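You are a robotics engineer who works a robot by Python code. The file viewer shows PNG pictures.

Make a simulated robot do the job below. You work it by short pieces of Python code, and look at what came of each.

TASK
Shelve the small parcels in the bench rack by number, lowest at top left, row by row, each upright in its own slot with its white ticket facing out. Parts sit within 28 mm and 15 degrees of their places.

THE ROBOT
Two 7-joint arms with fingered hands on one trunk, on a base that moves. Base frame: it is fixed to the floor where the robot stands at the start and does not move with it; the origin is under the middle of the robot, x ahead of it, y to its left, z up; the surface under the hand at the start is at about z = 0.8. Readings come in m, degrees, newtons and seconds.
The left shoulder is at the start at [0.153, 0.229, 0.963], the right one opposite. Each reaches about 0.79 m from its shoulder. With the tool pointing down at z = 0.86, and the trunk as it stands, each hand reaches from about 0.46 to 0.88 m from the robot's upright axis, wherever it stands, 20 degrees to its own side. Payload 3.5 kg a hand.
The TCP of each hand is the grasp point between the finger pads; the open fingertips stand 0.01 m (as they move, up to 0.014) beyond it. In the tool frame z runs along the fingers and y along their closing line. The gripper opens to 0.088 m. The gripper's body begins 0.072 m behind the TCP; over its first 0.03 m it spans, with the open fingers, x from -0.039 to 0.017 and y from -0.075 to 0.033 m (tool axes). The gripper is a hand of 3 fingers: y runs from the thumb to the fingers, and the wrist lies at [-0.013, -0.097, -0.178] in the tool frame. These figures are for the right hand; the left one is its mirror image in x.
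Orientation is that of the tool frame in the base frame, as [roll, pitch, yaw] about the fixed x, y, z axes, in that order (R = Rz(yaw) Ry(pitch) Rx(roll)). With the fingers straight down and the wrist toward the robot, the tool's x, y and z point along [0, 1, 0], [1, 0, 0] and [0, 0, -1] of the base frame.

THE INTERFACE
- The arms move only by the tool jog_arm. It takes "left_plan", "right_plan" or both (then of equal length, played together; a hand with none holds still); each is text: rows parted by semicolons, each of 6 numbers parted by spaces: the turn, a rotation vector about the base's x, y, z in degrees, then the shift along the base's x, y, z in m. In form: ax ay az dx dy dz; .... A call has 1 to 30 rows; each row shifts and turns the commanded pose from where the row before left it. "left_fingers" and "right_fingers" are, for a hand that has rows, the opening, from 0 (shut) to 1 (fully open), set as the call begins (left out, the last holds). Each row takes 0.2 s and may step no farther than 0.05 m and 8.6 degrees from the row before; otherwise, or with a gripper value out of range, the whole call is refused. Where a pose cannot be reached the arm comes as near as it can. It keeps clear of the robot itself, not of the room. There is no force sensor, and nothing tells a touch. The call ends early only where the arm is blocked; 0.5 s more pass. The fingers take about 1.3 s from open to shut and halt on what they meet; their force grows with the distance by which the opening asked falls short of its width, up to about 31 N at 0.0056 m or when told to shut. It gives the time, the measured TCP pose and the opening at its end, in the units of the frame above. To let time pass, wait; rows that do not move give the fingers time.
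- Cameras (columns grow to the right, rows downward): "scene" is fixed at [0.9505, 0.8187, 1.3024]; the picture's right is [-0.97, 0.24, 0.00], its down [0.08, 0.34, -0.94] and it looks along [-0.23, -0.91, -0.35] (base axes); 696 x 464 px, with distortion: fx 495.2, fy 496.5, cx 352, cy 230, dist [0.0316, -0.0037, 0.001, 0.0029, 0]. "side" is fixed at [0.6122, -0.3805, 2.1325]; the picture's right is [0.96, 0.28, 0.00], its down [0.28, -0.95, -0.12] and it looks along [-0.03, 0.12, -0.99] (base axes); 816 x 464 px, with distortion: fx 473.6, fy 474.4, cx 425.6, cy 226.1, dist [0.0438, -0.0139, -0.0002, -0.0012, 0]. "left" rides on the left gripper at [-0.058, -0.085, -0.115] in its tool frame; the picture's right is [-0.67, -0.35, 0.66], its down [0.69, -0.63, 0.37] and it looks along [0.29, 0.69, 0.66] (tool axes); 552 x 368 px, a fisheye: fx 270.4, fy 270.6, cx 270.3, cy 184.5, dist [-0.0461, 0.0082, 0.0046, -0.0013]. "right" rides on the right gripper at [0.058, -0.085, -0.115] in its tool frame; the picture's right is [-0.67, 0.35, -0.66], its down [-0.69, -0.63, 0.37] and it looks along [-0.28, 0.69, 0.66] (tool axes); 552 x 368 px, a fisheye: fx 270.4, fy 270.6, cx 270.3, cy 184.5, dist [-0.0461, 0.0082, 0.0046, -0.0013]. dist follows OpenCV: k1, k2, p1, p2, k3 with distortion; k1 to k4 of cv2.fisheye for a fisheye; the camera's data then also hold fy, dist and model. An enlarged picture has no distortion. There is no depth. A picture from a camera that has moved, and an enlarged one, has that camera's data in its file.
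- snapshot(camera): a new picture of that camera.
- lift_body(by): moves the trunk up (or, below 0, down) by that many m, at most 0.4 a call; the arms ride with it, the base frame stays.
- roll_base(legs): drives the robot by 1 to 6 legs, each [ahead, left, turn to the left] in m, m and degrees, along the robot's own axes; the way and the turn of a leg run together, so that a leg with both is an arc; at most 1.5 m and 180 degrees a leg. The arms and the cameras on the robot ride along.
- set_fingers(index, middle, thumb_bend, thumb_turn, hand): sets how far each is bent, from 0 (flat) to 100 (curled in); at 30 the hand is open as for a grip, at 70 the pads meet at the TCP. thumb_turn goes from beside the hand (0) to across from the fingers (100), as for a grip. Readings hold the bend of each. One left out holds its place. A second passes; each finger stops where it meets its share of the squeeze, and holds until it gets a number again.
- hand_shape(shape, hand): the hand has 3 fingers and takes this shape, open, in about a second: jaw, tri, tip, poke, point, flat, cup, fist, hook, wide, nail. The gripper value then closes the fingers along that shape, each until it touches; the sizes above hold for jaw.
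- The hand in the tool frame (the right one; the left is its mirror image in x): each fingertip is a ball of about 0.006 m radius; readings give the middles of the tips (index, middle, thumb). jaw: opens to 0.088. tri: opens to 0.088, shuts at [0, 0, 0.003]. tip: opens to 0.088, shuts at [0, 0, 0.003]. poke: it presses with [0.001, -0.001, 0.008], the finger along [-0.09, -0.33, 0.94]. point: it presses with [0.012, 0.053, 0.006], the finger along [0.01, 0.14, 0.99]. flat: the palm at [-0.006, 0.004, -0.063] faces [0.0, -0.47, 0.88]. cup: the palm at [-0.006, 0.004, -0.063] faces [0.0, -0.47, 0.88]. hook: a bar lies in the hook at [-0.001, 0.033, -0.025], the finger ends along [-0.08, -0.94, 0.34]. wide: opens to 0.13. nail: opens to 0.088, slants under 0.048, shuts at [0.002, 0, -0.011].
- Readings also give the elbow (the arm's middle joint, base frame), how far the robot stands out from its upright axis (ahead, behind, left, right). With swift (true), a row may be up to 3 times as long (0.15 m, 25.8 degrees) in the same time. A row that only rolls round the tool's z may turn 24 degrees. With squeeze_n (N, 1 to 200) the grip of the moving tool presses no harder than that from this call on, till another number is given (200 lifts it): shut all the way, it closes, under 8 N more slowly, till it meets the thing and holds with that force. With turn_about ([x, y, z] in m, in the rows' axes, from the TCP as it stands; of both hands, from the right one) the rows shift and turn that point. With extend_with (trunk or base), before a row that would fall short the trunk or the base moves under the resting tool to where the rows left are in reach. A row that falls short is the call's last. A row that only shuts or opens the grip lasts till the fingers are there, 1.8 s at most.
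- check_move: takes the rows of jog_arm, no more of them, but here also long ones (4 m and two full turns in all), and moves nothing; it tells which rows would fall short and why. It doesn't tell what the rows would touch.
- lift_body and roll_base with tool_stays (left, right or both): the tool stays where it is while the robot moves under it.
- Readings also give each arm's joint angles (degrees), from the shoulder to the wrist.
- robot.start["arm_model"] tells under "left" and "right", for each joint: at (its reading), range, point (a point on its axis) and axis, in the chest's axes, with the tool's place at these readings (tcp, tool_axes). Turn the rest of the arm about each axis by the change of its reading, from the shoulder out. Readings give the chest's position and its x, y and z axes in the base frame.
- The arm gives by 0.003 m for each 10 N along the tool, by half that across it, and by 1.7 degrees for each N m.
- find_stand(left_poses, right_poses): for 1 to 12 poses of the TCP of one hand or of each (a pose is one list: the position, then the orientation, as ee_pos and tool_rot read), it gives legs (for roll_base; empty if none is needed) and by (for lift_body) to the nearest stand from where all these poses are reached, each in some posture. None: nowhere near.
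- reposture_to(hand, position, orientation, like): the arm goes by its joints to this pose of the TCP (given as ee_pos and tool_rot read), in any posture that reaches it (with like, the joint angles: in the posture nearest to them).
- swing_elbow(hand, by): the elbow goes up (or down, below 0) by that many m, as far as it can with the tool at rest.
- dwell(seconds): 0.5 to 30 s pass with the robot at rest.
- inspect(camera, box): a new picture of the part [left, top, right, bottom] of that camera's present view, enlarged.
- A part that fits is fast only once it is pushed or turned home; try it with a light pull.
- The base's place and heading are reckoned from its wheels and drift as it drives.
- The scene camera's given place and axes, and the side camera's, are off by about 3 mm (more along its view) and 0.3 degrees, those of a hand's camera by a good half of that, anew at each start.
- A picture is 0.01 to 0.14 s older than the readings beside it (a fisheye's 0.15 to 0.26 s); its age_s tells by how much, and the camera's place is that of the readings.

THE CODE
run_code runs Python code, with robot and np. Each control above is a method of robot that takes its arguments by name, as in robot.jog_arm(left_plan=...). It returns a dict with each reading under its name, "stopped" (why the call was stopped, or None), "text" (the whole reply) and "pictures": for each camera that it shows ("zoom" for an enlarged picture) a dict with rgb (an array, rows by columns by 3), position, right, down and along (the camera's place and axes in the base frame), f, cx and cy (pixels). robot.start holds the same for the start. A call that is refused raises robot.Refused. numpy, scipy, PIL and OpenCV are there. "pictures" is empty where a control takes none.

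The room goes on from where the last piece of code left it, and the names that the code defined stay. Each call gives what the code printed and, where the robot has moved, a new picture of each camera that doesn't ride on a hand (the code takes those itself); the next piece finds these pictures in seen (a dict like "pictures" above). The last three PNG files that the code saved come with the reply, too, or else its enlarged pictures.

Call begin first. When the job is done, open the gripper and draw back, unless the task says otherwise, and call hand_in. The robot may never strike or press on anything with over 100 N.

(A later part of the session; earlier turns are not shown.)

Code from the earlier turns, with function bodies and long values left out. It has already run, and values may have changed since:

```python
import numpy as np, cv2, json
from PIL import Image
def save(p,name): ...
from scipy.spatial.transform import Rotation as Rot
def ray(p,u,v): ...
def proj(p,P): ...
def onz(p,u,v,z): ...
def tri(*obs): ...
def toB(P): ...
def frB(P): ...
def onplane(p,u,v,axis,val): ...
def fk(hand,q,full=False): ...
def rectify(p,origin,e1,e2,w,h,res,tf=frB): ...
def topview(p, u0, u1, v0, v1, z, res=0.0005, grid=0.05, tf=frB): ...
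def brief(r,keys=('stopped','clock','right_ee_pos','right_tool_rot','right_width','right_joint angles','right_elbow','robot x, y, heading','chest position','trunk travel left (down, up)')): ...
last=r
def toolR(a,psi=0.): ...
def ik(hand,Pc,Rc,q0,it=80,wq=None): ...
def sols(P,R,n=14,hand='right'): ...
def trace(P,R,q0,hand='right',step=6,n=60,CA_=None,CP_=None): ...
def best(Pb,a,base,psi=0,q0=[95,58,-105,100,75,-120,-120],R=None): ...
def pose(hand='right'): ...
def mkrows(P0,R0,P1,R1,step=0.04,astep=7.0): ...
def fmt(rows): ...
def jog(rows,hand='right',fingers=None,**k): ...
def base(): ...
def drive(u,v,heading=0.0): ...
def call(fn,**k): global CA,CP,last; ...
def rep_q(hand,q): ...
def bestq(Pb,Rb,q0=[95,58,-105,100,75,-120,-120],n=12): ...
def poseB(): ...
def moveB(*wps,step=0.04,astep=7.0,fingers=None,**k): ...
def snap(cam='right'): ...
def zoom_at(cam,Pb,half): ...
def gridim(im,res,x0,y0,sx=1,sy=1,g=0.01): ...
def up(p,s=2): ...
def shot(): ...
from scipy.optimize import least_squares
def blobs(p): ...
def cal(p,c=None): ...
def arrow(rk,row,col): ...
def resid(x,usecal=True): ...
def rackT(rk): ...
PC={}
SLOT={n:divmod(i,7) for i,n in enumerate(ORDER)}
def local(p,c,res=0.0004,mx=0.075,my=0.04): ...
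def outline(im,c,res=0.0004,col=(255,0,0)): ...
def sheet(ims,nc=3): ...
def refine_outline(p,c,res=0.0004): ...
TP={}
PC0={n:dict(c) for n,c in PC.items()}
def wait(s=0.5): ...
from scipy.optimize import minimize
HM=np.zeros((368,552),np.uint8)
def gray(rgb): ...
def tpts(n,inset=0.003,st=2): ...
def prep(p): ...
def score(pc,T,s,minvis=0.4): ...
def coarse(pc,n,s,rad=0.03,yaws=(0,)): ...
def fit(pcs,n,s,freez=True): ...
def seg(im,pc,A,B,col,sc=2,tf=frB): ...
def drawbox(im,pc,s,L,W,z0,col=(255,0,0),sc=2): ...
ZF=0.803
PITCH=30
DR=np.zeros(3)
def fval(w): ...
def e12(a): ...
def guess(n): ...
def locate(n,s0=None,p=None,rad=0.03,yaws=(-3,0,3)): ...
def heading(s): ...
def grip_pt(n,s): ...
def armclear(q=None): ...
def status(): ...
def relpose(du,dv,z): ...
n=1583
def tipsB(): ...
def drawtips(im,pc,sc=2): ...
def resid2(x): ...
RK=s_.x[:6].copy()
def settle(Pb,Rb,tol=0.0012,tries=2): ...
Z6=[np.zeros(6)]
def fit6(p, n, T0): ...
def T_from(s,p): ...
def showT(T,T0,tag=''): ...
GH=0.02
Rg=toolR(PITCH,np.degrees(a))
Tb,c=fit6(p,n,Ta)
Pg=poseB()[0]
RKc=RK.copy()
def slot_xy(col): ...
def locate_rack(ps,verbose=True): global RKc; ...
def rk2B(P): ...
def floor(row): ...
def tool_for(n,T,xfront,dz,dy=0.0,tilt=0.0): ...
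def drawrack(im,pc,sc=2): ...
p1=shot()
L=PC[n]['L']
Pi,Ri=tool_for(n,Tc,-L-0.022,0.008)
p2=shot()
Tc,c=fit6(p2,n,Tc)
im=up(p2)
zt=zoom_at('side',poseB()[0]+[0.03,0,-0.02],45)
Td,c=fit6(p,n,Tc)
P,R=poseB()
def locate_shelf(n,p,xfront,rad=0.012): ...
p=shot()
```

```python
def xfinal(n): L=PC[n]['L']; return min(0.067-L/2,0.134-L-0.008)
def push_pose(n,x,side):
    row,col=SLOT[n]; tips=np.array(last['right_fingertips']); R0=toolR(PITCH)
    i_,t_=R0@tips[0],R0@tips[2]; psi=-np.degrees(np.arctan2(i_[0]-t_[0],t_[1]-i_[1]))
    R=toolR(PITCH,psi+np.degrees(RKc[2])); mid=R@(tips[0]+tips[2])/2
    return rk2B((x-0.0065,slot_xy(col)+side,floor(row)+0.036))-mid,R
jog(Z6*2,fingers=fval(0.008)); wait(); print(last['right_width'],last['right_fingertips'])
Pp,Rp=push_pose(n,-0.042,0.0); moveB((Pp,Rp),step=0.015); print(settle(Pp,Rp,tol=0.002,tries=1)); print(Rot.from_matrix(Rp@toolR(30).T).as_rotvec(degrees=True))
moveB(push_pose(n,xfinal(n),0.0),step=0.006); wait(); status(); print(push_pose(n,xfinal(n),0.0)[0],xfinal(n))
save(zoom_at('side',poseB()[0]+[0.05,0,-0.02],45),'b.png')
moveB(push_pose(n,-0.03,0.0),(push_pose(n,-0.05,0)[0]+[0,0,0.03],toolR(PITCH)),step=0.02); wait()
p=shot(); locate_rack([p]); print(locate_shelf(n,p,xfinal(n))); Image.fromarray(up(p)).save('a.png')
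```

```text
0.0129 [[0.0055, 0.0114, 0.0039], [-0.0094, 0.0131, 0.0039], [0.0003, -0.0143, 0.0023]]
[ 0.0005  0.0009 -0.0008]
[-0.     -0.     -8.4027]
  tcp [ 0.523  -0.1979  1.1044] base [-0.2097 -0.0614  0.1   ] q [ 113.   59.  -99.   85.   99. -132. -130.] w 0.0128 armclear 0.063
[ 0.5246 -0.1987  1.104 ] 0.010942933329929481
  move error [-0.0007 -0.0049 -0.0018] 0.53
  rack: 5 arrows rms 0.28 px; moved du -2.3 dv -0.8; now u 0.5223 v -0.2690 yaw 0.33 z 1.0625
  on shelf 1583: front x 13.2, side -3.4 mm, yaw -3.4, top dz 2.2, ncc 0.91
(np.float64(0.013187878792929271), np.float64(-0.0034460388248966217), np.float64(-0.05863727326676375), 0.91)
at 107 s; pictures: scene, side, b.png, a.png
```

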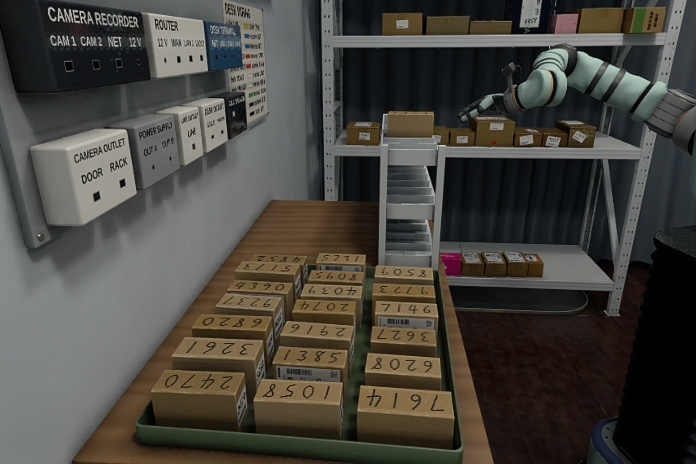

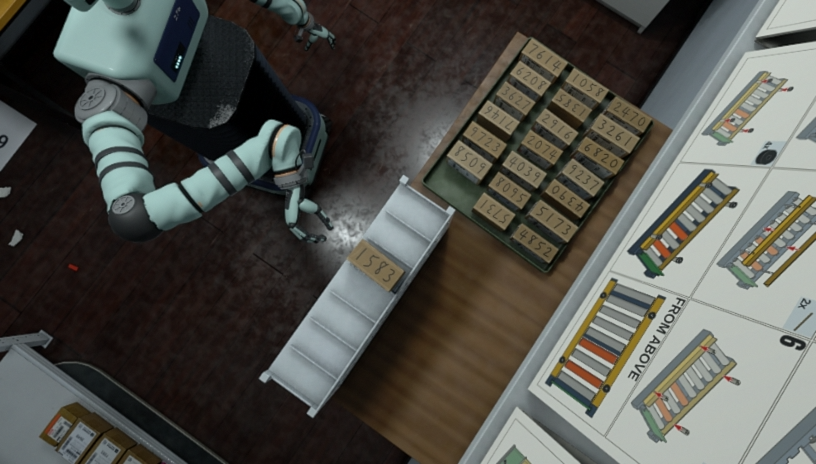

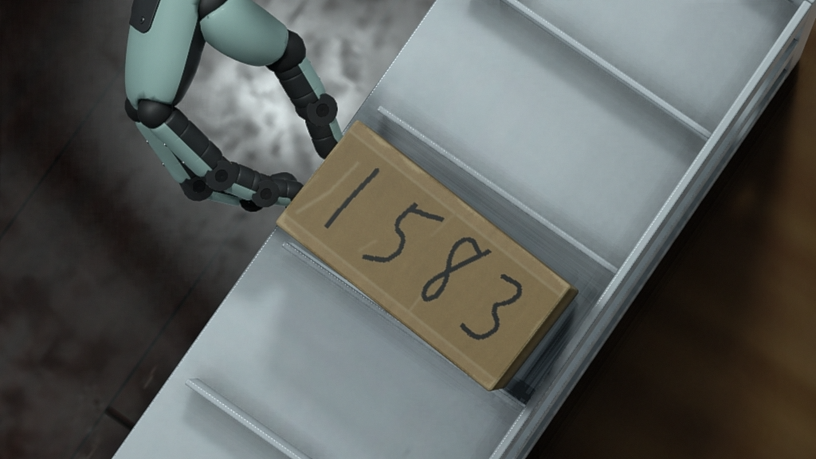

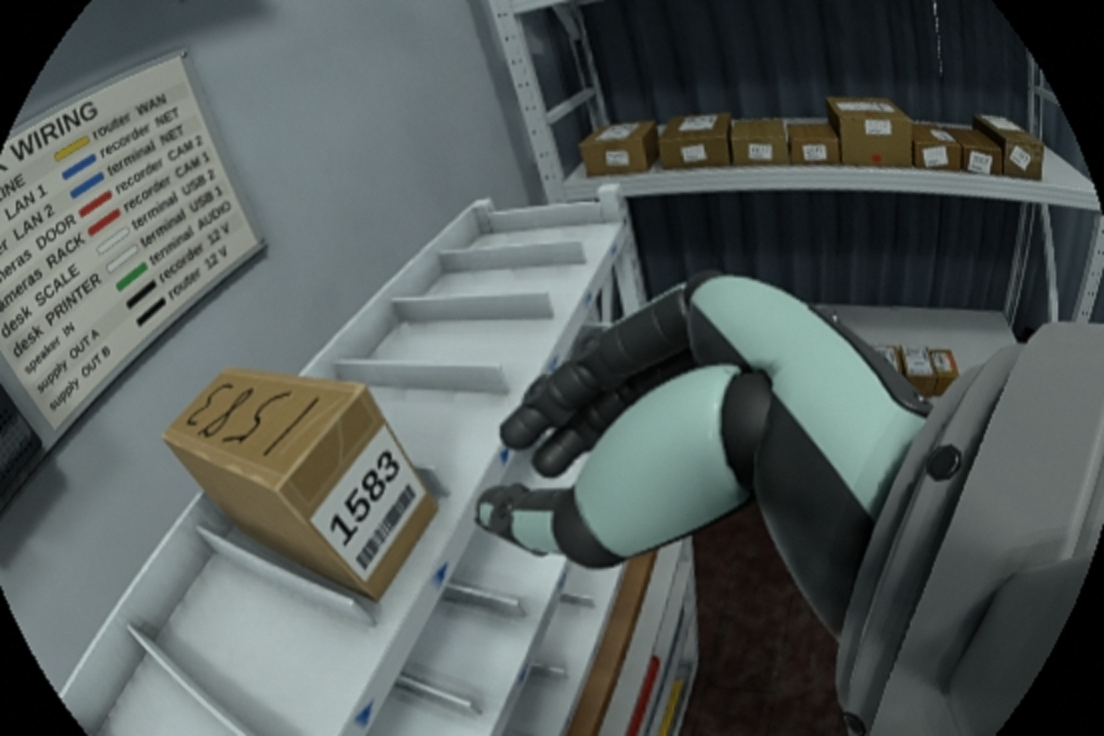

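```python
class Halt(Exception): pass
def need(c,msg):
    if not c: raise Halt(msg)
DONE={1583}; HOLD={}; LOG={}
CZ=0.98
def carry(step=0.035): moveB((relpose(0.58,-0.15,CZ),toolR(PITCH)),step=step)
def legs_to(*pts):
    x,y,h=last['robot x, y, heading']; cur=np.array([x,y,0.]); legs=[]
    for u,v in pts:
        t=frB((u,v,0)); d=Rot.from_euler('z',-h,degrees=True).apply(t-cur)
        if np.linalg.norm(d)>0.012:
            turn=-h if abs(h)>0.8 else 0.0
            legs.append([float(d[0]),float(d[1]),float(turn)]); cur=t; h+=turn
    if legs:
        r=call('roll_base',legs=legs); need(not r.get('stopped'),'base stopped')
        need(np.linalg.norm(base()[:2]-pts[-1])<0.04,'base fell short')
def posture_ok():
    q=last['right_joint angles']; need(-135<q[2]<-60 and q[6]<-50,'posture changed %s'%q)
def tray_stand(G):
    ub=min(G[0]-0.72,0.11); vb=max(G[1]+0.17,0.27 if ub<-0.08 else (0.42 if ub<0.06 else 0.53)); return ub,vb
def goto_tray(ub,vb):
    b=base()
    if b[1]<0.25 or abs(b[0]+0.21)<0.03: legs_to((-0.21,vb),(ub,vb)) if ub>-0.12 else legs_to((-0.21,max(b[1],0.15)),(ub,vb))
    else: legs_to((ub,vb))
def leftgap(n):
    c=PC[n]; g=1
    for m,d in PC.items():
        if m!=n and m not in DONE and abs(d['u']-c['u'])<0.08 and 0<d['v']-c['v']<0.11:
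            uf=c['u']-c['L']/2+0.02
            g=min(g,(d['v']+(uf-d['u'])*np.tan(d['yaw'])-d['W']/2)-(c['v']+(uf-c['u'])*np.tan(c['yaw'])+c['W']/2))
    return g
def pick(n,gh=None):
    global GH
    c=PC[n]; GH=gh or min(0.02,c['z']-0.848)
    P,R=poseB()
    if P[1]<0.03 and P[0]>0.45: moveB((np.r_[0.44,P[1:]],R))
    moveB((relpose(0.58,-0.15,CZ),toolR(PITCH)),fingers=fval(c['W']+0.008)); posture_ok()
    s0=guess(n); G,a=grip_pt(n,s0); e1,e2=e12(a)
    goto_tray(*tray_stand(G))
    Rg=toolR(PITCH,np.degrees(a)); Pl=G-0.075*e1+[0,0,0.05]
    moveB((np.r_[Pl[:2],CZ-0.02],Rg),(Pl,Rg),step=0.03); wait(); posture_ok(); need(armclear()>0.04,'arm near rack')
    s,sc,p=locate(n); need(sc>0.85 and abs(s[3]-c['z'])<0.005,'parcel not found')
    if not c.get('moved'): DR[:2]+=0.8*(s-s0)[:2]
    gap=leftgap(n); off=0.002 if gap<0.023 else (0.001 if gap<0.027 else 0.0)
    G,a=grip_pt(n,s); e1,e2=e12(a); Rg=toolR(PITCH,np.degrees(a)); Pp=G-0.05*e1+[0,0,0.008]-off*e2
    moveB((Pp,Rg),step=0.02); wait()
    s,sc,p=locate(n,s,rad=0.008,yaws=(0,)); need(sc>0.85,'parcel not found')
    G,a=grip_pt(n,s); e1,e2=e12(a); Rg=toolR(PITCH,np.degrees(a)); Pp=G-0.048*e1+[0,0,0.006]-off*e2
    e=poseB()[0]-Pp
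    if abs(e@e2)>0.001: moveB((Pp,Rg)); e=poseB()[0]-Pp
    if abs(e@e2)>0.0015: moveB((Pp,Rg)); e=poseB()[0]-Pp
    moveB((G-0.03*e1+[0,0,0.002]-off*e2,Rg),(G-off*e2,Rg),step=0.008); wait()
    s2,sc,p=locate(n,s,rad=0.008,yaws=(0,)); need(sc>0.85 and np.linalg.norm((s2-s)[:2])<0.006,'parcel shifted')
    print('  gap %.1f; pre err'%(gap*1e3),np.round(e*1e3,1),'grip err',np.round((poseB()[0]-grip_pt(n,s2)[0])*1e3,1),'armclear',armclear())
    Ta=T_from(s2,p)
    jog(Z6,fingers=0.0,squeeze_n=25); wait(); need(c['W']-0.018<last['right_width']<c['W']+0.003,'grip width %s'%last['right_width'])
    Pg=poseB()[0]; moveB((Pg+[0,0,0.03],Rg),step=0.008); wait()
    p=shot(); T,cc=fit6(p,n,Ta); showT(T,Ta,'lifted %.2f w %.4f'%(cc,last['right_width'])); LOG['lift']=p
    rv=np.degrees(Rot.from_matrix(Ta[:3,:3].T@T[:3,:3]).as_rotvec()); need(cc>0.85 and np.abs(rv).max()<10,'bad grip')
    HOLD.update(n=n,T=T,T0=Ta)
    moveB((np.r_[Pg[:2],CZ],Rg),step=0.02); carry(); posture_ok()
def to_slot():
    n=HOLD['n']; T=HOLD['T']; L=PC[n]['L']; row,col=SLOT[n]
    dy=HOLD['dy']={0:-0.004,6:0.005}.get(col,0.0)
    Pi,Ri=tool_for(n,T,-L-0.022,0.008,dy); b=base()
    legs_to((-0.21,b[1]),(-0.21,Pi[1]+0.14)) if b[0]>-0.13 else legs_to((-0.21,b[1]-0.03),(-0.21,Pi[1]+0.14))
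    moveB((relpose(0.585,-0.07 if col else -0.12,Pi[2]+0.005),toolR(PITCH-4)),step=0.03); wait(); posture_ok()
    p1=shot(); k=locate_rack([p1]); need(k and k>=3,'rack not found'); T,c=fit6(p1,n,T)
    Pi,Ri=tool_for(n,T,-L-0.022,0.008,dy); moveB((Pi,Ri),step=0.02); wait()
    p2=shot(); k=locate_rack([p1,p2]); T,c=fit6(p2,n,T); showT(T,HOLD['T0'],'pre %.2f'%c); need(c>0.85,'parcel lost in hand')
    Pi,Ri=tool_for(n,T,-L-0.018,0.008,dy); e=settle(Pi,Ri,tol=0.002,tries=2); need(np.linalg.norm(e)<0.004,'not settled'); posture_ok()
    HOLD['T']=T; im=up(p2); drawrack(im,cal(p2)); LOG['pre']=im
XO=-0.028
def insert():
    n=HOLD['n']; T=HOLD['T']; L=PC[n]['L']; dy=HOLD['dy']
    moveB(tool_for(n,T,-L+0.025,0.008,dy),step=0.012); wait()
    p=shot(); T1,c=fit6(p,n,T); d=T[:3,:3].T@(T1[:3,3]-T[:3,3]); need(c>0.85 and np.linalg.norm(d)<0.005,'parcel caught at entry')
    moveB(tool_for(n,T,XO,0.007,dy),step=0.012); wait()
    p=shot(); T1,c=fit6(p,n,T); showT(T1,T,'in %.2f'%c); d=T[:3,:3].T@(T1[:3,3]-T[:3,3]); need(c>0.8 and np.linalg.norm(d)<0.006,'parcel caught'); LOG['in']=p
    moveB(tool_for(n,T,XO,-0.0005,dy),step=0.004); wait()
    jog(Z6*2,fingers=fval(PC[n]['W']+0.005)); wait()
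    P,R=poseB(); moveB((P+[-0.062,0,0.004],R),step=0.012); wait()
    p=shot(); LOG['out']=p; x,side,yaw,sc=locate_shelf(n,p,XO); need(sc>0.75 and abs(x-XO)<0.012 and abs(side)<0.012,'parcel not where set down')
    HOLD['side']=side; HOLD['x']=x
def push_pose(n,x,side):
    row,col=SLOT[n]; tips=np.array(last['right_fingertips'])
    R=toolR(PITCH,-4.5+np.degrees(RKc[2])); mid=R@np.array([0.0028,-0.0012,0.0031])
    return rk2B((x-0.0075,slot_xy(col)+side,floor(row)+0.034))-mid,R
def push():
    n=HOLD['n']; side=HOLD['side']
    jog(Z6*3,fingers=fval(0.008))
    Pp,Rp=push_pose(n,HOLD['x']-0.012,side); moveB((Pp,Rp),step=0.015); settle(Pp,Rp,tol=0.002,tries=1); need(last['right_width']<0.018,'fingers not shut')
    moveB(push_pose(n,xfinal(n),side*0.6),step=0.006)
    moveB(push_pose(n,-0.02,side*0.6),(push_pose(n,-0.055,side)[0]+[0,0,0.02 if SLOT[n][0]==0 else -0.0],toolR(PITCH)),step=0.02); wait()
    p=shot(); LOG['end']=p; res_=locate_shelf(n,p,xfinal(n)); DONE.add(n); HOLD.clear()
    return res_
pick(8509); to_slot()
Image.fromarray(up(LOG['lift'])).save('a.png'); Image.fromarray(LOG['pre']).save('b.png'); save(zoom_at('scene',poseB()[0]+[0.05,0,-0.02],45),'c.png'); status()
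```

```text
locate 8509: u 0.5795 v 0.1962 yaw -1.7 z 0.8765 (map z 0.8772) ncc 0.34 vis 0.86; off guess [-29.4  27.1]
Traceback (most recent call last):
  File "code37", line 98, in <module>
    pick(8509); to_slot()
    ~~~~^^^^^^
  File "code37", line 43, in pick
    s,sc,p=locate(n); need(sc>0.85 and abs(s[3]-c['z'])<0.005,'parcel not found')
                      ~~~~^^^^^^^^^^^^^^^^^^^^^^^^^^^^^^^^^^^^^^^^^^^^^^^^^^^^^^^
  File "code37", line 4, in need
    if not c: raise Halt(msg)
              ^^^^^^^^^^^^^^^
Halt: parcel not found
at 115 s; pictures: scene, side
```

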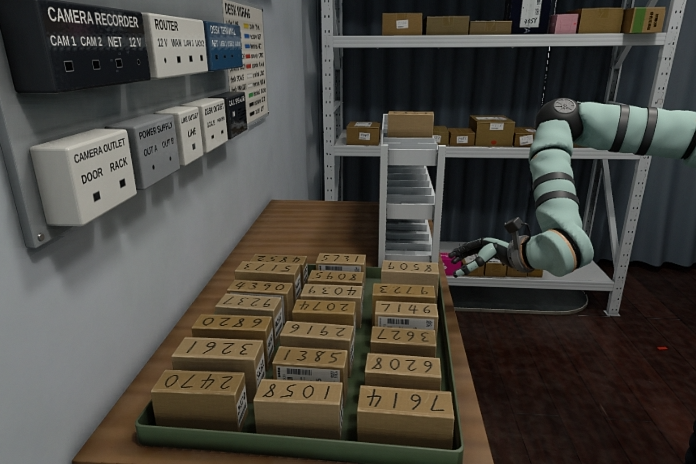

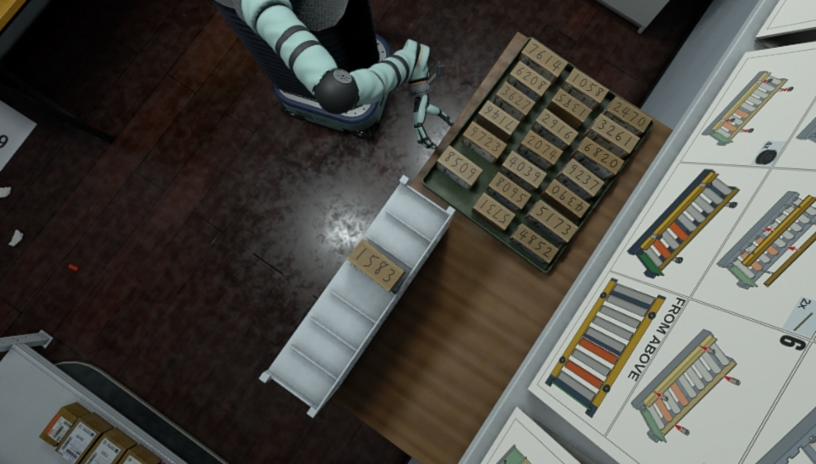

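```python
status()
def survey(names=None,rad=0.07,show=True,tol=0.003):
    zt=robot.inspect(camera='side',box=[420,30,660,275])['pictures']['zoom']; pc=prep(zt); out={}
    for n in (names or [m for m in PC if m not in DONE and m!=HOLD.get('n')]):
        c=PC[n]; s0=np.array([c['u'],c['v'],c['yaw'],c['z']])
        sc=score(pc,tpts(n),s0)[0]
        if sc>0.85: continue
        m,s1=coarse(pc,n,s0,rad,(-16,-12,-8,-4,0,4,8,12,16)); s2,sc=fit([pc],n,s1,freez=False)
        print('  survey %d: du %.1f dv %.1f dyaw %.1f ncc %.2f'%(n,(s2[0]-s0[0])*1e3,(s2[1]-s0[1])*1e3,np.degrees(s2[2]-s0[2]),sc[0]))
        if sc[0]>0.8: c['u'],c['v'],c['yaw']=s2[:3]
    if show: Image.fromarray(topview(zt,0.45,1.0,0.0,0.6,0.87,res=0.0007)).save('s.png')
survey()
p=shot(); Image.fromarray(up(p)).save('a.png')
```

```text
tcp [0.5102 0.1737 0.9048] base [-0.1285  0.3382 -0.5   ] q [  97.   60. -112.  110.   86. -129. -101.] w 0.0652 armclear 0.16
  survey 8509: du -13.4 dv -26.6 dyaw -0.8 ncc 0.97
at 115 s; pictures: s.png, a.png
```

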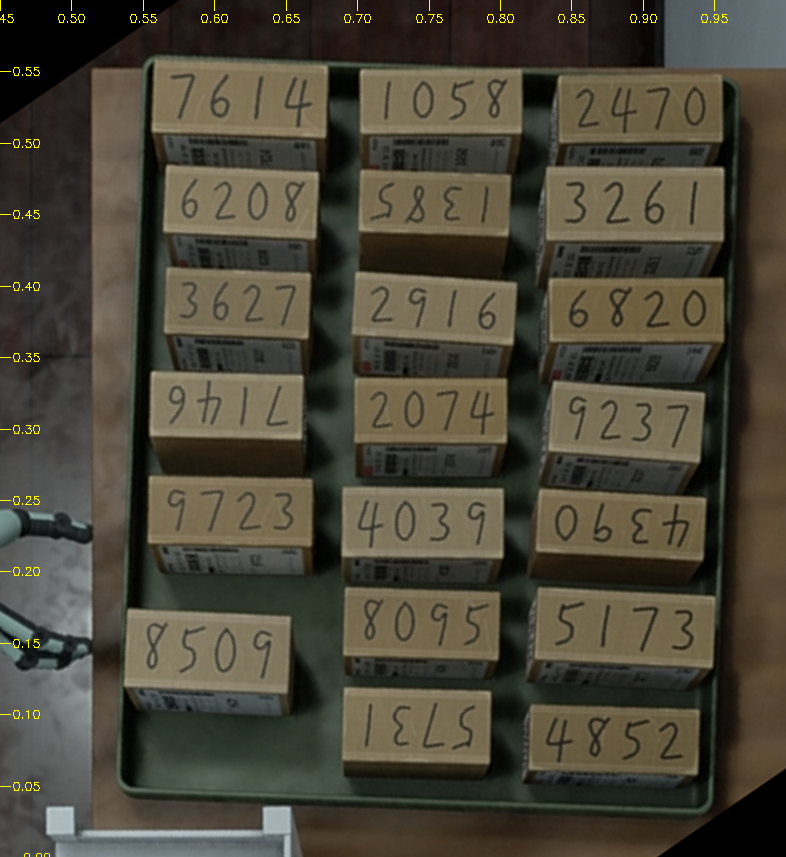

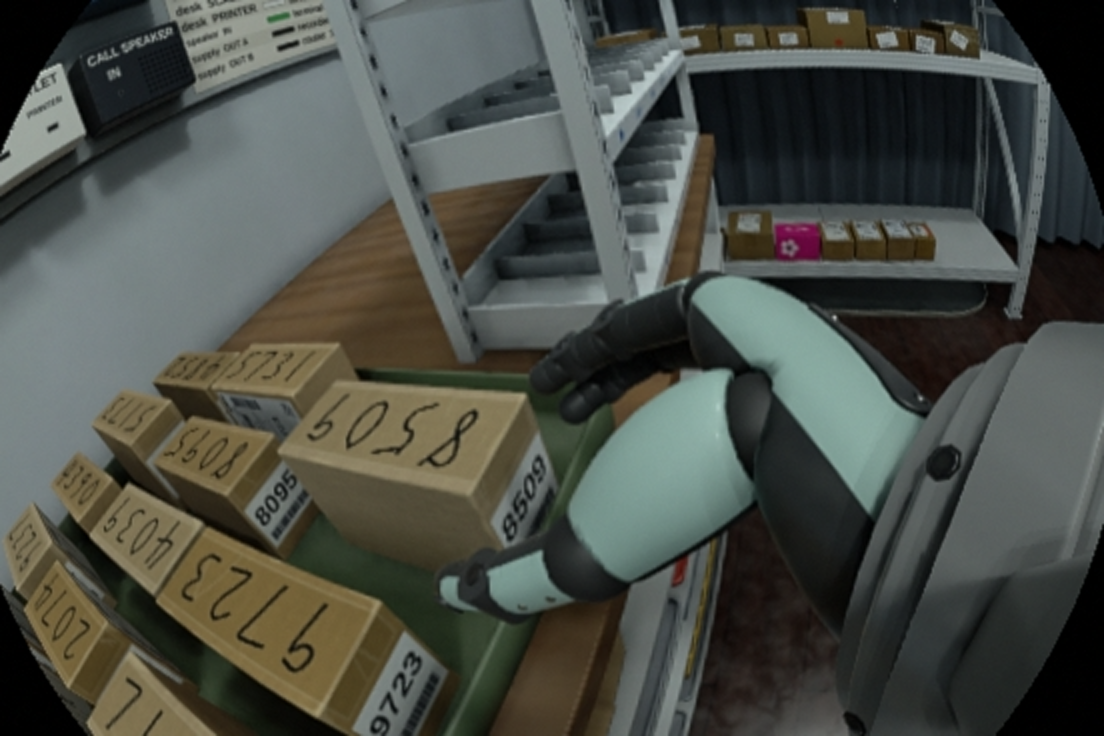

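```python
def pick(n,gh=None):
    global GH
    c=PC[n]; GH=gh or min(0.02,c['z']-0.848)
    P,R=poseB()
    if P[1]<0.03 and P[0]>0.45: moveB((np.r_[0.44,P[1:]],R))
    moveB((relpose(0.58,-0.15,CZ),toolR(PITCH)),fingers=fval(c['W']+0.008)); posture_ok()
    s0=guess(n); G,a=grip_pt(n,s0); e1,e2=e12(a)
    goto_tray(*tray_stand(G))
    survey(show=False); s0=guess(n); G,a=grip_pt(n,s0); e1,e2=e12(a)
    Rg=toolR(PITCH,np.degrees(a)); Pl=G-0.075*e1+[0,0,0.05]
    moveB((np.r_[Pl[:2],CZ-0.02],Rg),(Pl,Rg),step=0.03); wait(); posture_ok(); need(armclear()>0.04,'arm near rack')
    s,sc,p=locate(n); need(sc>0.85 and abs(s[3]-c['z'])<0.005,'parcel not found')
    DR[:2]+=0.8*(s-s0)[:2]
    gap=leftgap(n); off=0.002 if gap<0.023 else (0.001 if gap<0.027 else 0.0)
    G,a=grip_pt(n,s); e1,e2=e12(a); Rg=toolR(PITCH,np.degrees(a)); Pp=G-0.05*e1+[0,0,0.008]-off*e2
    moveB((Pp,Rg),step=0.02); wait()
    s,sc,p=locate(n,s,rad=0.008,yaws=(0,)); need(sc>0.85,'parcel not found')
    G,a=grip_pt(n,s); e1,e2=e12(a); Rg=toolR(PITCH,np.degrees(a)); Pp=G-0.048*e1+[0,0,0.006]-off*e2
    e=poseB()[0]-Pp
    if abs(e@e2)>0.001: moveB((Pp,Rg)); e=poseB()[0]-Pp
    if abs(e@e2)>0.0015: moveB((Pp,Rg)); e=poseB()[0]-Pp
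    moveB((G-0.03*e1+[0,0,0.002]-off*e2,Rg),(G-off*e2,Rg),step=0.008); wait()
    s2,sc,p=locate(n,s,rad=0.008,yaws=(0,)); LOG['grip']=p; need(sc>0.85 and np.linalg.norm((s2-s)[:2])<0.006,'parcel shifted')
    print('  gap %.1f; pre err'%(gap*1e3),np.round(e*1e3,1),'grip err',np.round((poseB()[0]-grip_pt(n,s2)[0])*1e3,1),'armclear',armclear())
    Ta=T_from(s2,p)
    jog(Z6,fingers=0.0,squeeze_n=25); wait(); need(c['W']-0.018<last['right_width']<c['W']+0.003,'grip width %s'%last['right_width'])
    Pg=poseB()[0]; fw=0.005 if c['u']<0.67 else (-0.004 if c['u']>0.83 else 0.0)
    moveB((Pg+[0,0,0.008]+fw*e1,Rg),(Pg+[0,0,0.035]+fw*e1,Rg),step=0.008); wait()
    p=shot(); T,cc=fit6(p,n,Ta); showT(T,Ta,'lifted %.2f w %.4f'%(cc,last['right_width'])); LOG['lift']=p
    rv=np.degrees(Rot.from_matrix(Ta[:3,:3].T@T[:3,:3]).as_rotvec()); need(cc>0.85 and np.abs(rv).max()<10,'bad grip')
    HOLD.update(n=n,T=T,T0=Ta)
    moveB((np.r_[(Pg+fw*e1)[:2],CZ],Rg),step=0.02); carry(); posture_ok()
pick(8509); to_slot()
Image.fromarray(up(LOG['lift'])).save('a.png'); Image.fromarray(LOG['pre']).save('b.png'); save(zoom_at('scene',poseB()[0]+[0.05,0,-0.02],45),'c.png'); status()
```

```text
move error [0.0033 0.0051 0.0011] 0.41
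  locate 8509: u 0.5972 v 0.1396 yaw -2.4 z 0.8794 (map z 0.8772) ncc 0.96 vis 1.00; off guess [ 1.7 -2.9]
  move error [-0.0024 -0.0049 -0.0016] 0.32
  locate 8509: u 0.5958 v 0.1385 yaw -2.4 z 0.8798 (map z 0.8772) ncc 0.96 vis 1.00; off guess [-1.4 -1.1]
  locate 8509: u 0.5956 v 0.1383 yaw -2.6 z 0.8802 (map z 0.8772) ncc 0.97 vis 0.84; off guess [-0.2 -0.2]
  gap 47.1; pre err [-0.1  0.1  0.4] grip err [-0.7  1.2 -0.4] armclear 0.145
  lifted 0.97 w 0.0427 in-hand change mm [1.6 1.9 0.3] deg(roll,droop,yaw) [-1.3  3.4  0.7]
  rack: 10 arrows rms 0.32 px; moved du 3.3 dv 3.4; now u 0.5256 v -0.2656 yaw 0.52 z 1.0629
  rack: 17 arrows rms 0.81 px; moved du -0.8 dv 0.8; now u 0.5248 v -0.2648 yaw 0.66 z 1.0625
  pre 0.97 in-hand change mm [ 1.6  0.6 -2.6] deg(roll,droop,yaw) [-0.3  5.6  0.3]
  tcp [ 0.4279 -0.3377  0.8798] base [-0.2069 -0.2037 -1.2   ] q [  96.   51. -117.  106.   84. -130.  -92.] w 0.0417 armclear 0.171
at 138 s; pictures: scene, side, a.png, b.png, c.png
```

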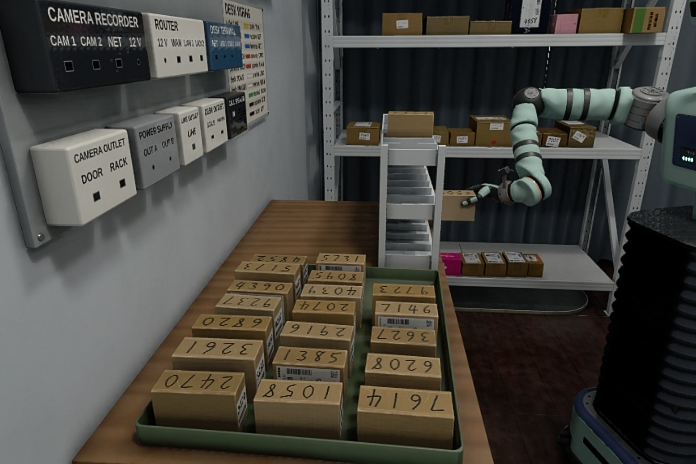

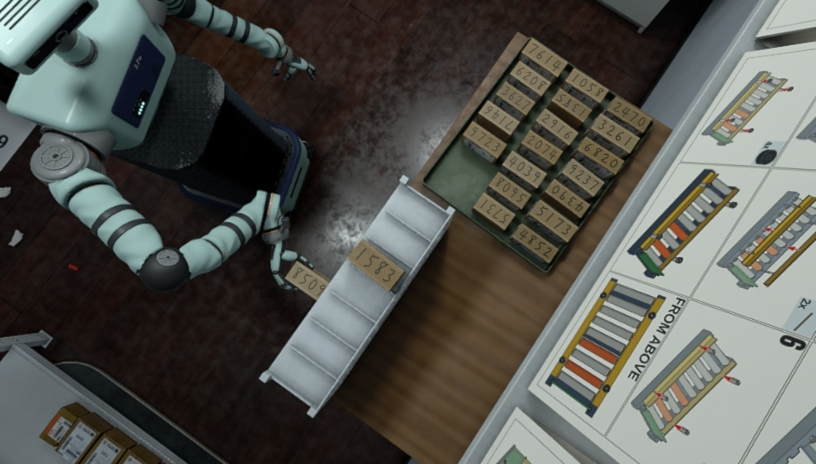

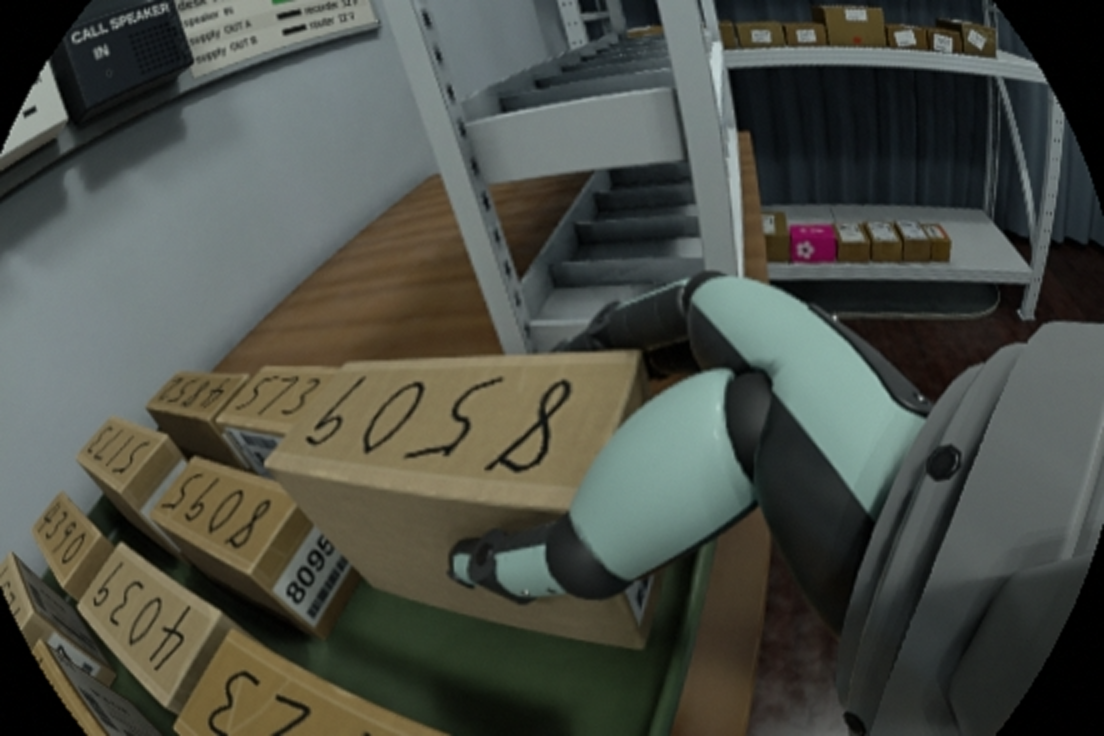

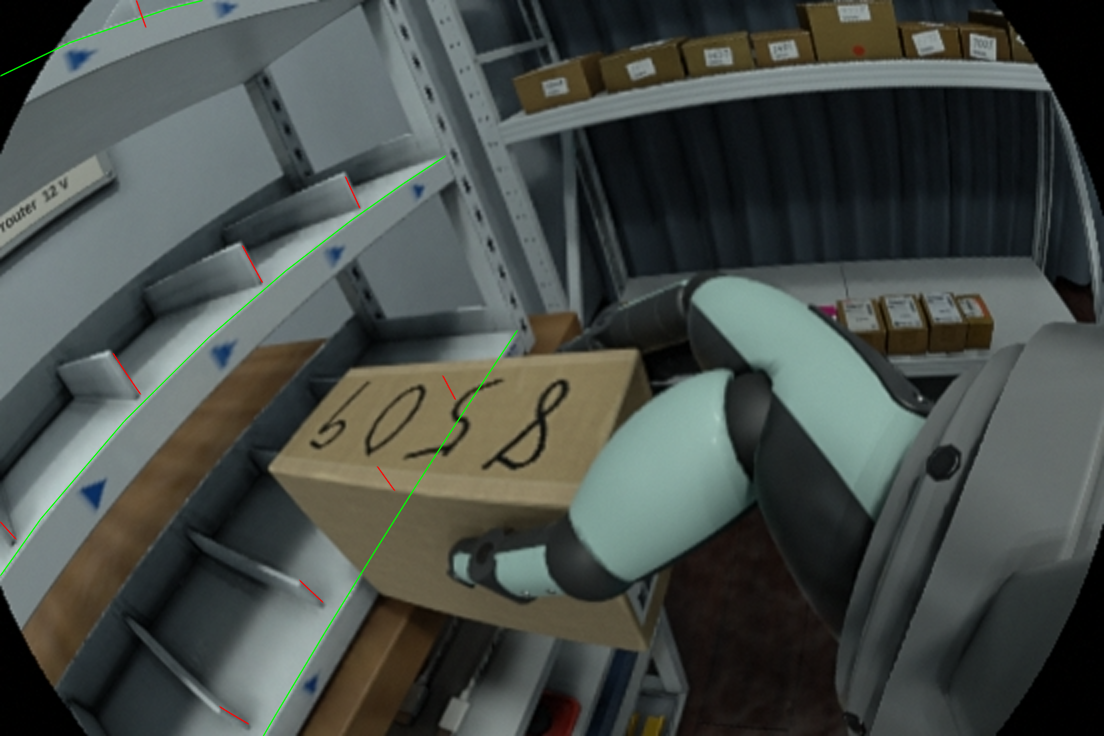

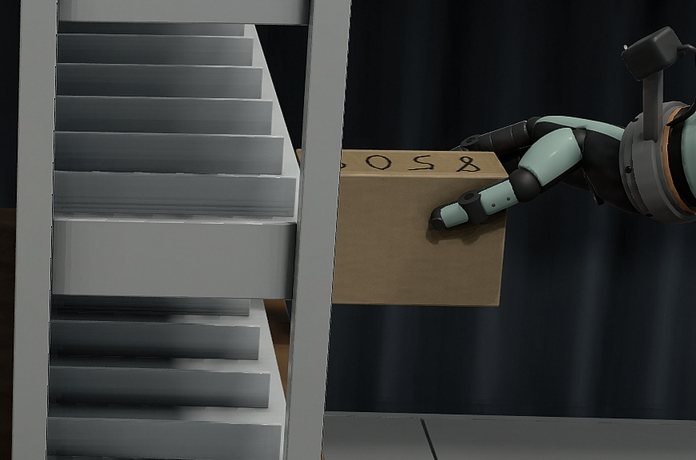

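```python
insert(); push()
def crop(p,s=2): return up(p,s)[100*s:330*s,60*s:400*s]
def pair(*ks): return np.hstack([crop(LOG[k]) for k in ks])
Image.fromarray(pair('in','out')).save('a.png'); Image.fromarray(up(LOG['end'])).save('b.png'); status()
```

```text
Traceback (most recent call last):
  File "code40", line 2, in <module>
    insert(); push()
    ~~~~~~^^
  File "code37", line 78, in insert
    p=shot(); T1,c=fit6(p,n,T); d=T[:3,:3].T@(T1[:3,3]-T[:3,3]); need(c>0.85 and np.linalg.norm(d)<0.005,'parcel caught at entry')
                                                                 ~~~~^^^^^^^^^^^^^^^^^^^^^^^^^^^^^^^^^^^^^^^^^^^^^^^^^^^^^^^^^^^^^
  File "code37", line 4, in need
    if not c: raise Halt(msg)
              ^^^^^^^^^^^^^^^
Halt: parcel caught at entry
at 140 s; pictures: scene, side
```

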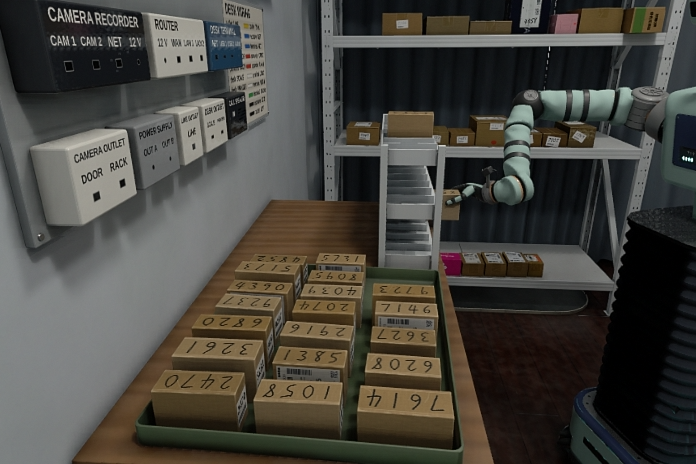

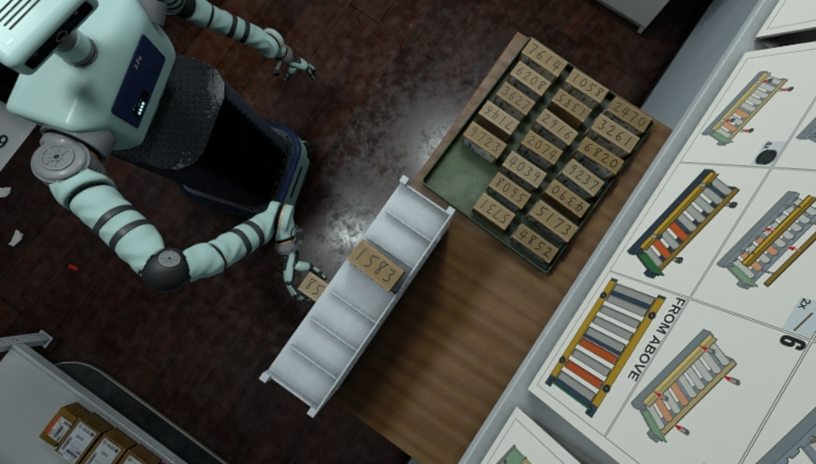

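```python
p=shot(); T=HOLD['T']; T1,c=fit6(p,8509,T); showT(T1,T,'now %.2f'%c); status(); print(tool_for(8509,T,-PC[8509]['L']+0.025,0.008)[0],last['right_fingertips'])
im=up(p); drawrack(im,cal(p)); Image.fromarray(im).save('a.png')
```

```text
now 0.58 in-hand change mm [-0.3 -1.2 -1.2] deg(roll,droop,yaw) [ 0.2  0.3 -0. ]
  tcp [ 0.4712 -0.3401  0.8809] base [-0.2069 -0.2037 -1.2   ] q [  94.   51. -115.   97.   76. -121. -104.] w 0.0417 armclear 0.128
[ 0.4709 -0.3387  0.8806] [[0.0052, 0.0292, 0.0039], [-0.0099, 0.0301, 0.0032], [-0.0006, -0.0306, 0.0031]]
at 140 s; pictures: a.png
```

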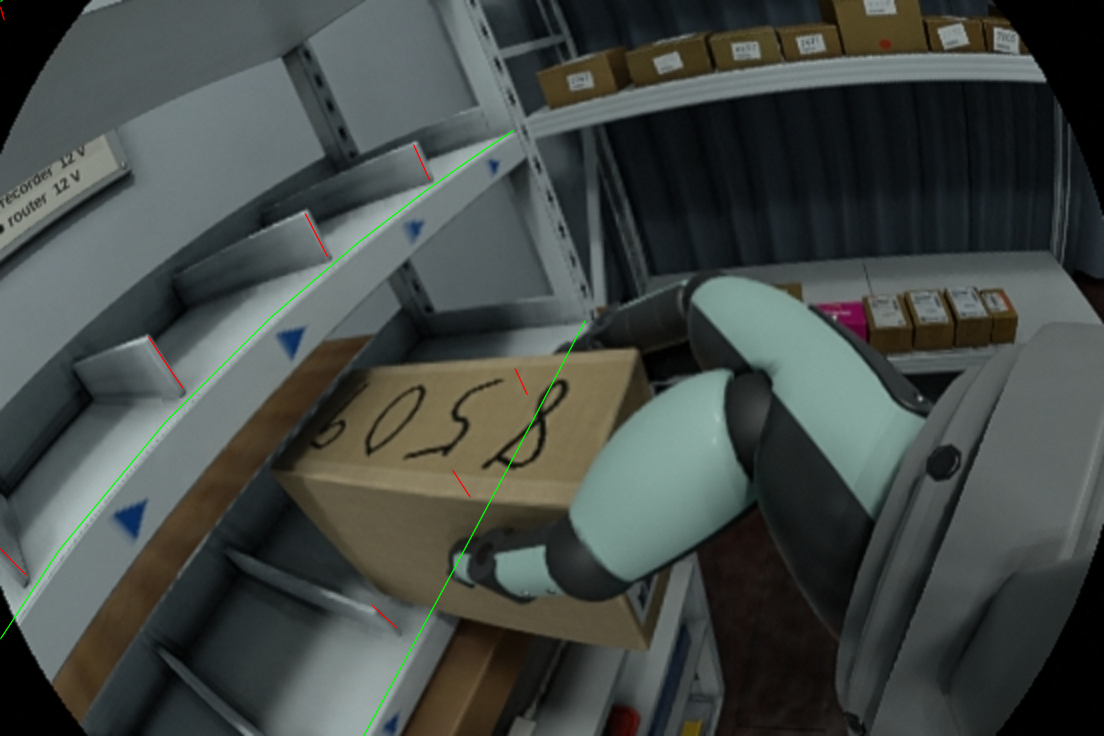

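```python
_TG={}
def hp(g,m):
    l=np.log(np.maximum(g,0)+6).astype(np.float32); mf=m.astype(np.float32)
    return (l-cv2.GaussianBlur(l*mf,(0,0),4)/(cv2.GaussianBlur(mf,(0,0),4)+1e-4))
def tgrid(n):
    if n not in _TG:
        c=PC0[n]; g=cv2.GaussianBlur(gray(TP[n]),(0,0),1.6); h,w=g.shape
        a=int((c['L']/2-0.003)/0.0008); b=int((c['W']/2-0.003)/0.0008)
        ii,jj=np.mgrid[-b:b+1,-a:a+1]; t=g[h//2+2*ii,w//2+2*jj]
        _TG[n]=(np.stack([jj*0.0008,-ii*0.0008,0*jj],-1),t)
    return _TG[n]
def vismask(pc,W,row=None,hand=True):
    uv=proj(pc,frB(W.reshape(-1,3))); ok=(uv[:,0]>1)&(uv[:,0]<550)&(uv[:,1]>1)&(uv[:,1]<366)
    if hand: ok[ok]=HM[uv[ok,1].astype(int),uv[ok,0].astype(int)]==0
    if row:
        C=toB(pc['position']); Wf=W.reshape(-1,3); ul=RKc[0]-(Wf[:,1]-RKc[1])*np.tan(RKc[2])
        t=(ul-C[0])/(Wf[:,0]-C[0]); zc=C[2]+t*(Wf[:,2]-C[2])
        ok&=~((Wf[:,0]>ul)&(zc>floor(row-1)-0.016-0.004))
    return ok.reshape(W.shape[:2])
def ncc2(pc,W,t,m):
    uv=proj(pc,frB(W.reshape(-1,3))).astype(np.float32).reshape(*W.shape[:2],2)
    g=cv2.remap(pc['g'],uv[...,0],uv[...,1],cv2.INTER_LINEAR); a=hp(g,m)[m]; b=t[m]; a=a-a.mean()
    return float(a@b/np.sqrt((a@a)*(b@b)+1e-9))
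def fitgen(p,n,mkW,k0,cands=(),row=None,hand=True,prior=None):
    pc=prep(p); L,t=tgrid(n); m=vismask(pc,mkW(L,k0),row,hand)
    if m.mean()<0.12: return k0,0.0,m.mean()
    th=hp(t,m); th=th-th[m].mean()
    f=lambda k:-ncc2(pc,mkW(L,k),th,m)+(0 if prior is None else 0.002*np.sum((k*prior)**2))
    k=k0
    if len(cands) and f(k0)>-0.6: k=min([k0]+list(cands),key=f)
    for i in range(2):
        o=minimize(f,k,method='Nelder-Mead',options=dict(initial_simplex=np.vstack([k,k+np.eye(len(k))*1.0]),xatol=0.03,fatol=1e-4,maxfev=600)); k=o.x
    return k,ncc2(pc,mkW(L,k),th,m),m.mean()
def fit6(p,n,T0,row=None,prior=None):
    P,R=p['tcp'],p['R']
    def mk(k):
        T=T0.copy(); T[:3,:3]=T0[:3,:3]@Rot.from_rotvec(k[3:]*0.02).as_matrix(); T[:3,3]=T0[:3,3]+T0[:3,:3]@(k[:3]*0.001); return T
    def mkW(L,k): T=mk(k); return P+(L@T[:3,:3].T+T[:3,3])@R.T
    piv=T0[:3,:3].T@(-T0[:3,3])*1000; cands=[]
    for ry in np.arange(-2,9,1.0):
        for rz in np.arange(-5,5.1,1.0):
            tt=piv-Rot.from_rotvec(np.array([0,ry,rz])*0.02).apply(piv)
            for dy in (-3,0,3): cands.append(np.r_[tt+[0,dy,0],0,ry,rz])
    k,c,vis=fitgen(p,n,mkW,np.zeros(6),cands,row,False,prior)
    return mk(k),c
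def locate_shelf(n,p,xfront,side0=0.0):
    row,col=SLOT[n]; c=PC[n]; tf=rackT(RKc)
    def mkW(L,k):
        Q=L@Rot.from_euler('z',k[2]*0.02).as_matrix().T+[xfront+c['L']/2+k[0]*0.001,slot_xy(col)+side0+k[1]*0.001,floor(row)+c['z']-ZF+0.001+k[3]*0.001]
        return toB(tf(Q))
    cands=[np.array([a,b,y,0.]) for a in np.arange(-10,10.1,2) for b in np.arange(-10,10.1,2) for y in (-4,0,4)]
    k,sc,vis=fitgen(p,n,mkW,np.zeros(4),cands,row,True,np.array([0,0,0.1,0.5]))
    x,side,yaw=xfront+k[0]*0.001,side0+k[1]*0.001,k[2]*0.02
    print('  on shelf %d: front x %.1f, side %.1f mm, yaw %.1f, top dz %.1f, ncc %.2f vis %.2f'%(n,x*1e3,side*1e3,np.degrees(yaw),k[3],sc,vis))
    return x,side,yaw,sc
T1,c=fit6(p,8509,T,row=2); showT(T1,T,'now %.2f'%c)
T1,c=fit6(LOG['lift'],8509,HOLD['T0']); showT(T1,HOLD['T0'],'lift %.2f'%c)
def insert():
    n=HOLD['n']; T=HOLD['T']; L=PC[n]['L']; dy=HOLD['dy']; row=SLOT[n][0]; pr=np.array([0,0,0.3,0.3,0.3,0.3])
    moveB(tool_for(n,T,-L+0.025,0.008,dy),step=0.012); wait()
    p=shot(); LOG['in']=p; T1,c=fit6(p,n,T,row,pr); d=T[:3,:3].T@(T1[:3,3]-T[:3,3]); need(c>0.75 and np.linalg.norm(d)<0.005,'parcel caught at entry %.2f %s'%(c,d))
    moveB(tool_for(n,T,XO,0.007,dy),step=0.012); wait()
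    p=shot(); LOG['in']=p; T1,c=fit6(p,n,T,row,pr); showT(T1,T,'in %.2f'%c); d=T[:3,:3].T@(T1[:3,3]-T[:3,3]); need(c>0.7 and np.linalg.norm(d)<0.006,'parcel caught')
    release()
def release():
    n=HOLD['n']; T=HOLD['T']; dy=HOLD['dy']; row=SLOT[n][0]
    moveB(tool_for(n,T,XO,0.0,dy),step=0.004); wait()
    jog(Z6*2,fingers=fval(PC[n]['W']+0.005)); wait()
    P,R=poseB(); moveB((P+[-0.062,0,0.004],R),step=0.012); wait()
    p=shot(); LOG['out']=p; x,side,yaw,sc=locate_shelf(n,p,XO,dy); need(sc>0.65 and abs(x-XO)<0.012 and abs(side)<0.012,'parcel not where set down')
    HOLD['side']=side; HOLD['x']=x
def push():
    n=HOLD['n']; side=HOLD['side']
    jog(Z6*3,fingers=fval(0.008))
    Pp,Rp=push_pose(n,HOLD['x']-0.012,side); moveB((Pp,Rp),step=0.015); wait(); settle(Pp,Rp,tol=0.002,tries=1); need(last['right_width']<0.018,'fingers not shut')
    moveB(push_pose(n,xfinal(n),side*0.6),step=0.006)
    row=SLOT[n][0]
    moveB(push_pose(n,-0.02,side*0.6),(push_pose(n,-0.075,side)[0]+[0,0,0.02 if row==0 else 0.0],toolR(PITCH if row==0 else PITCH-8)),step=0.02); wait()
    p=shot(); LOG['end']=p; res_=locate_shelf(n,p,xfinal(n),side*0.6); DONE.add(n); HOLD.clear()
    return res_
def crop(p,s=2): return up(p,s)[100*s:330*s,60*s:400*s]
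def pair(*ks): return np.hstack([crop(LOG[k]) for k in ks])
insert(); push()
Image.fromarray(pair('in','out')).save('a.png'); Image.fromarray(up(LOG['end'])).save('b.png'); status()
```

```text
now 0.91 in-hand change mm [-0.  -1.4 -1.4] deg(roll,droop,yaw) [ 0.2 -0.1  0.3]
  lift 0.94 in-hand change mm [1.6 1.9 0.4] deg(roll,droop,yaw) [-1.2  3.3  0.7]
  in 0.86 in-hand change mm [ 0.1 -0.  -0.3] deg(roll,droop,yaw) [0.2 0.4 0. ]
  on shelf 8509: front x -28.9, side 1.4 mm, yaw 0.2, top dz 2.4, ncc 0.71 vis 0.94
  on shelf 8509: front x 22.2, side -2.7 mm, yaw 1.5, top dz -0.0, ncc 0.25 vis 1.00
  tcp [ 0.4396 -0.3382  0.8528] base [-0.2069 -0.2037 -1.2   ] q [  90.   48. -115.  100.   79. -130.  -91.] w 0.0132 armclear 0.163
at 155 s; pictures: scene, side, a.png, b.png
```

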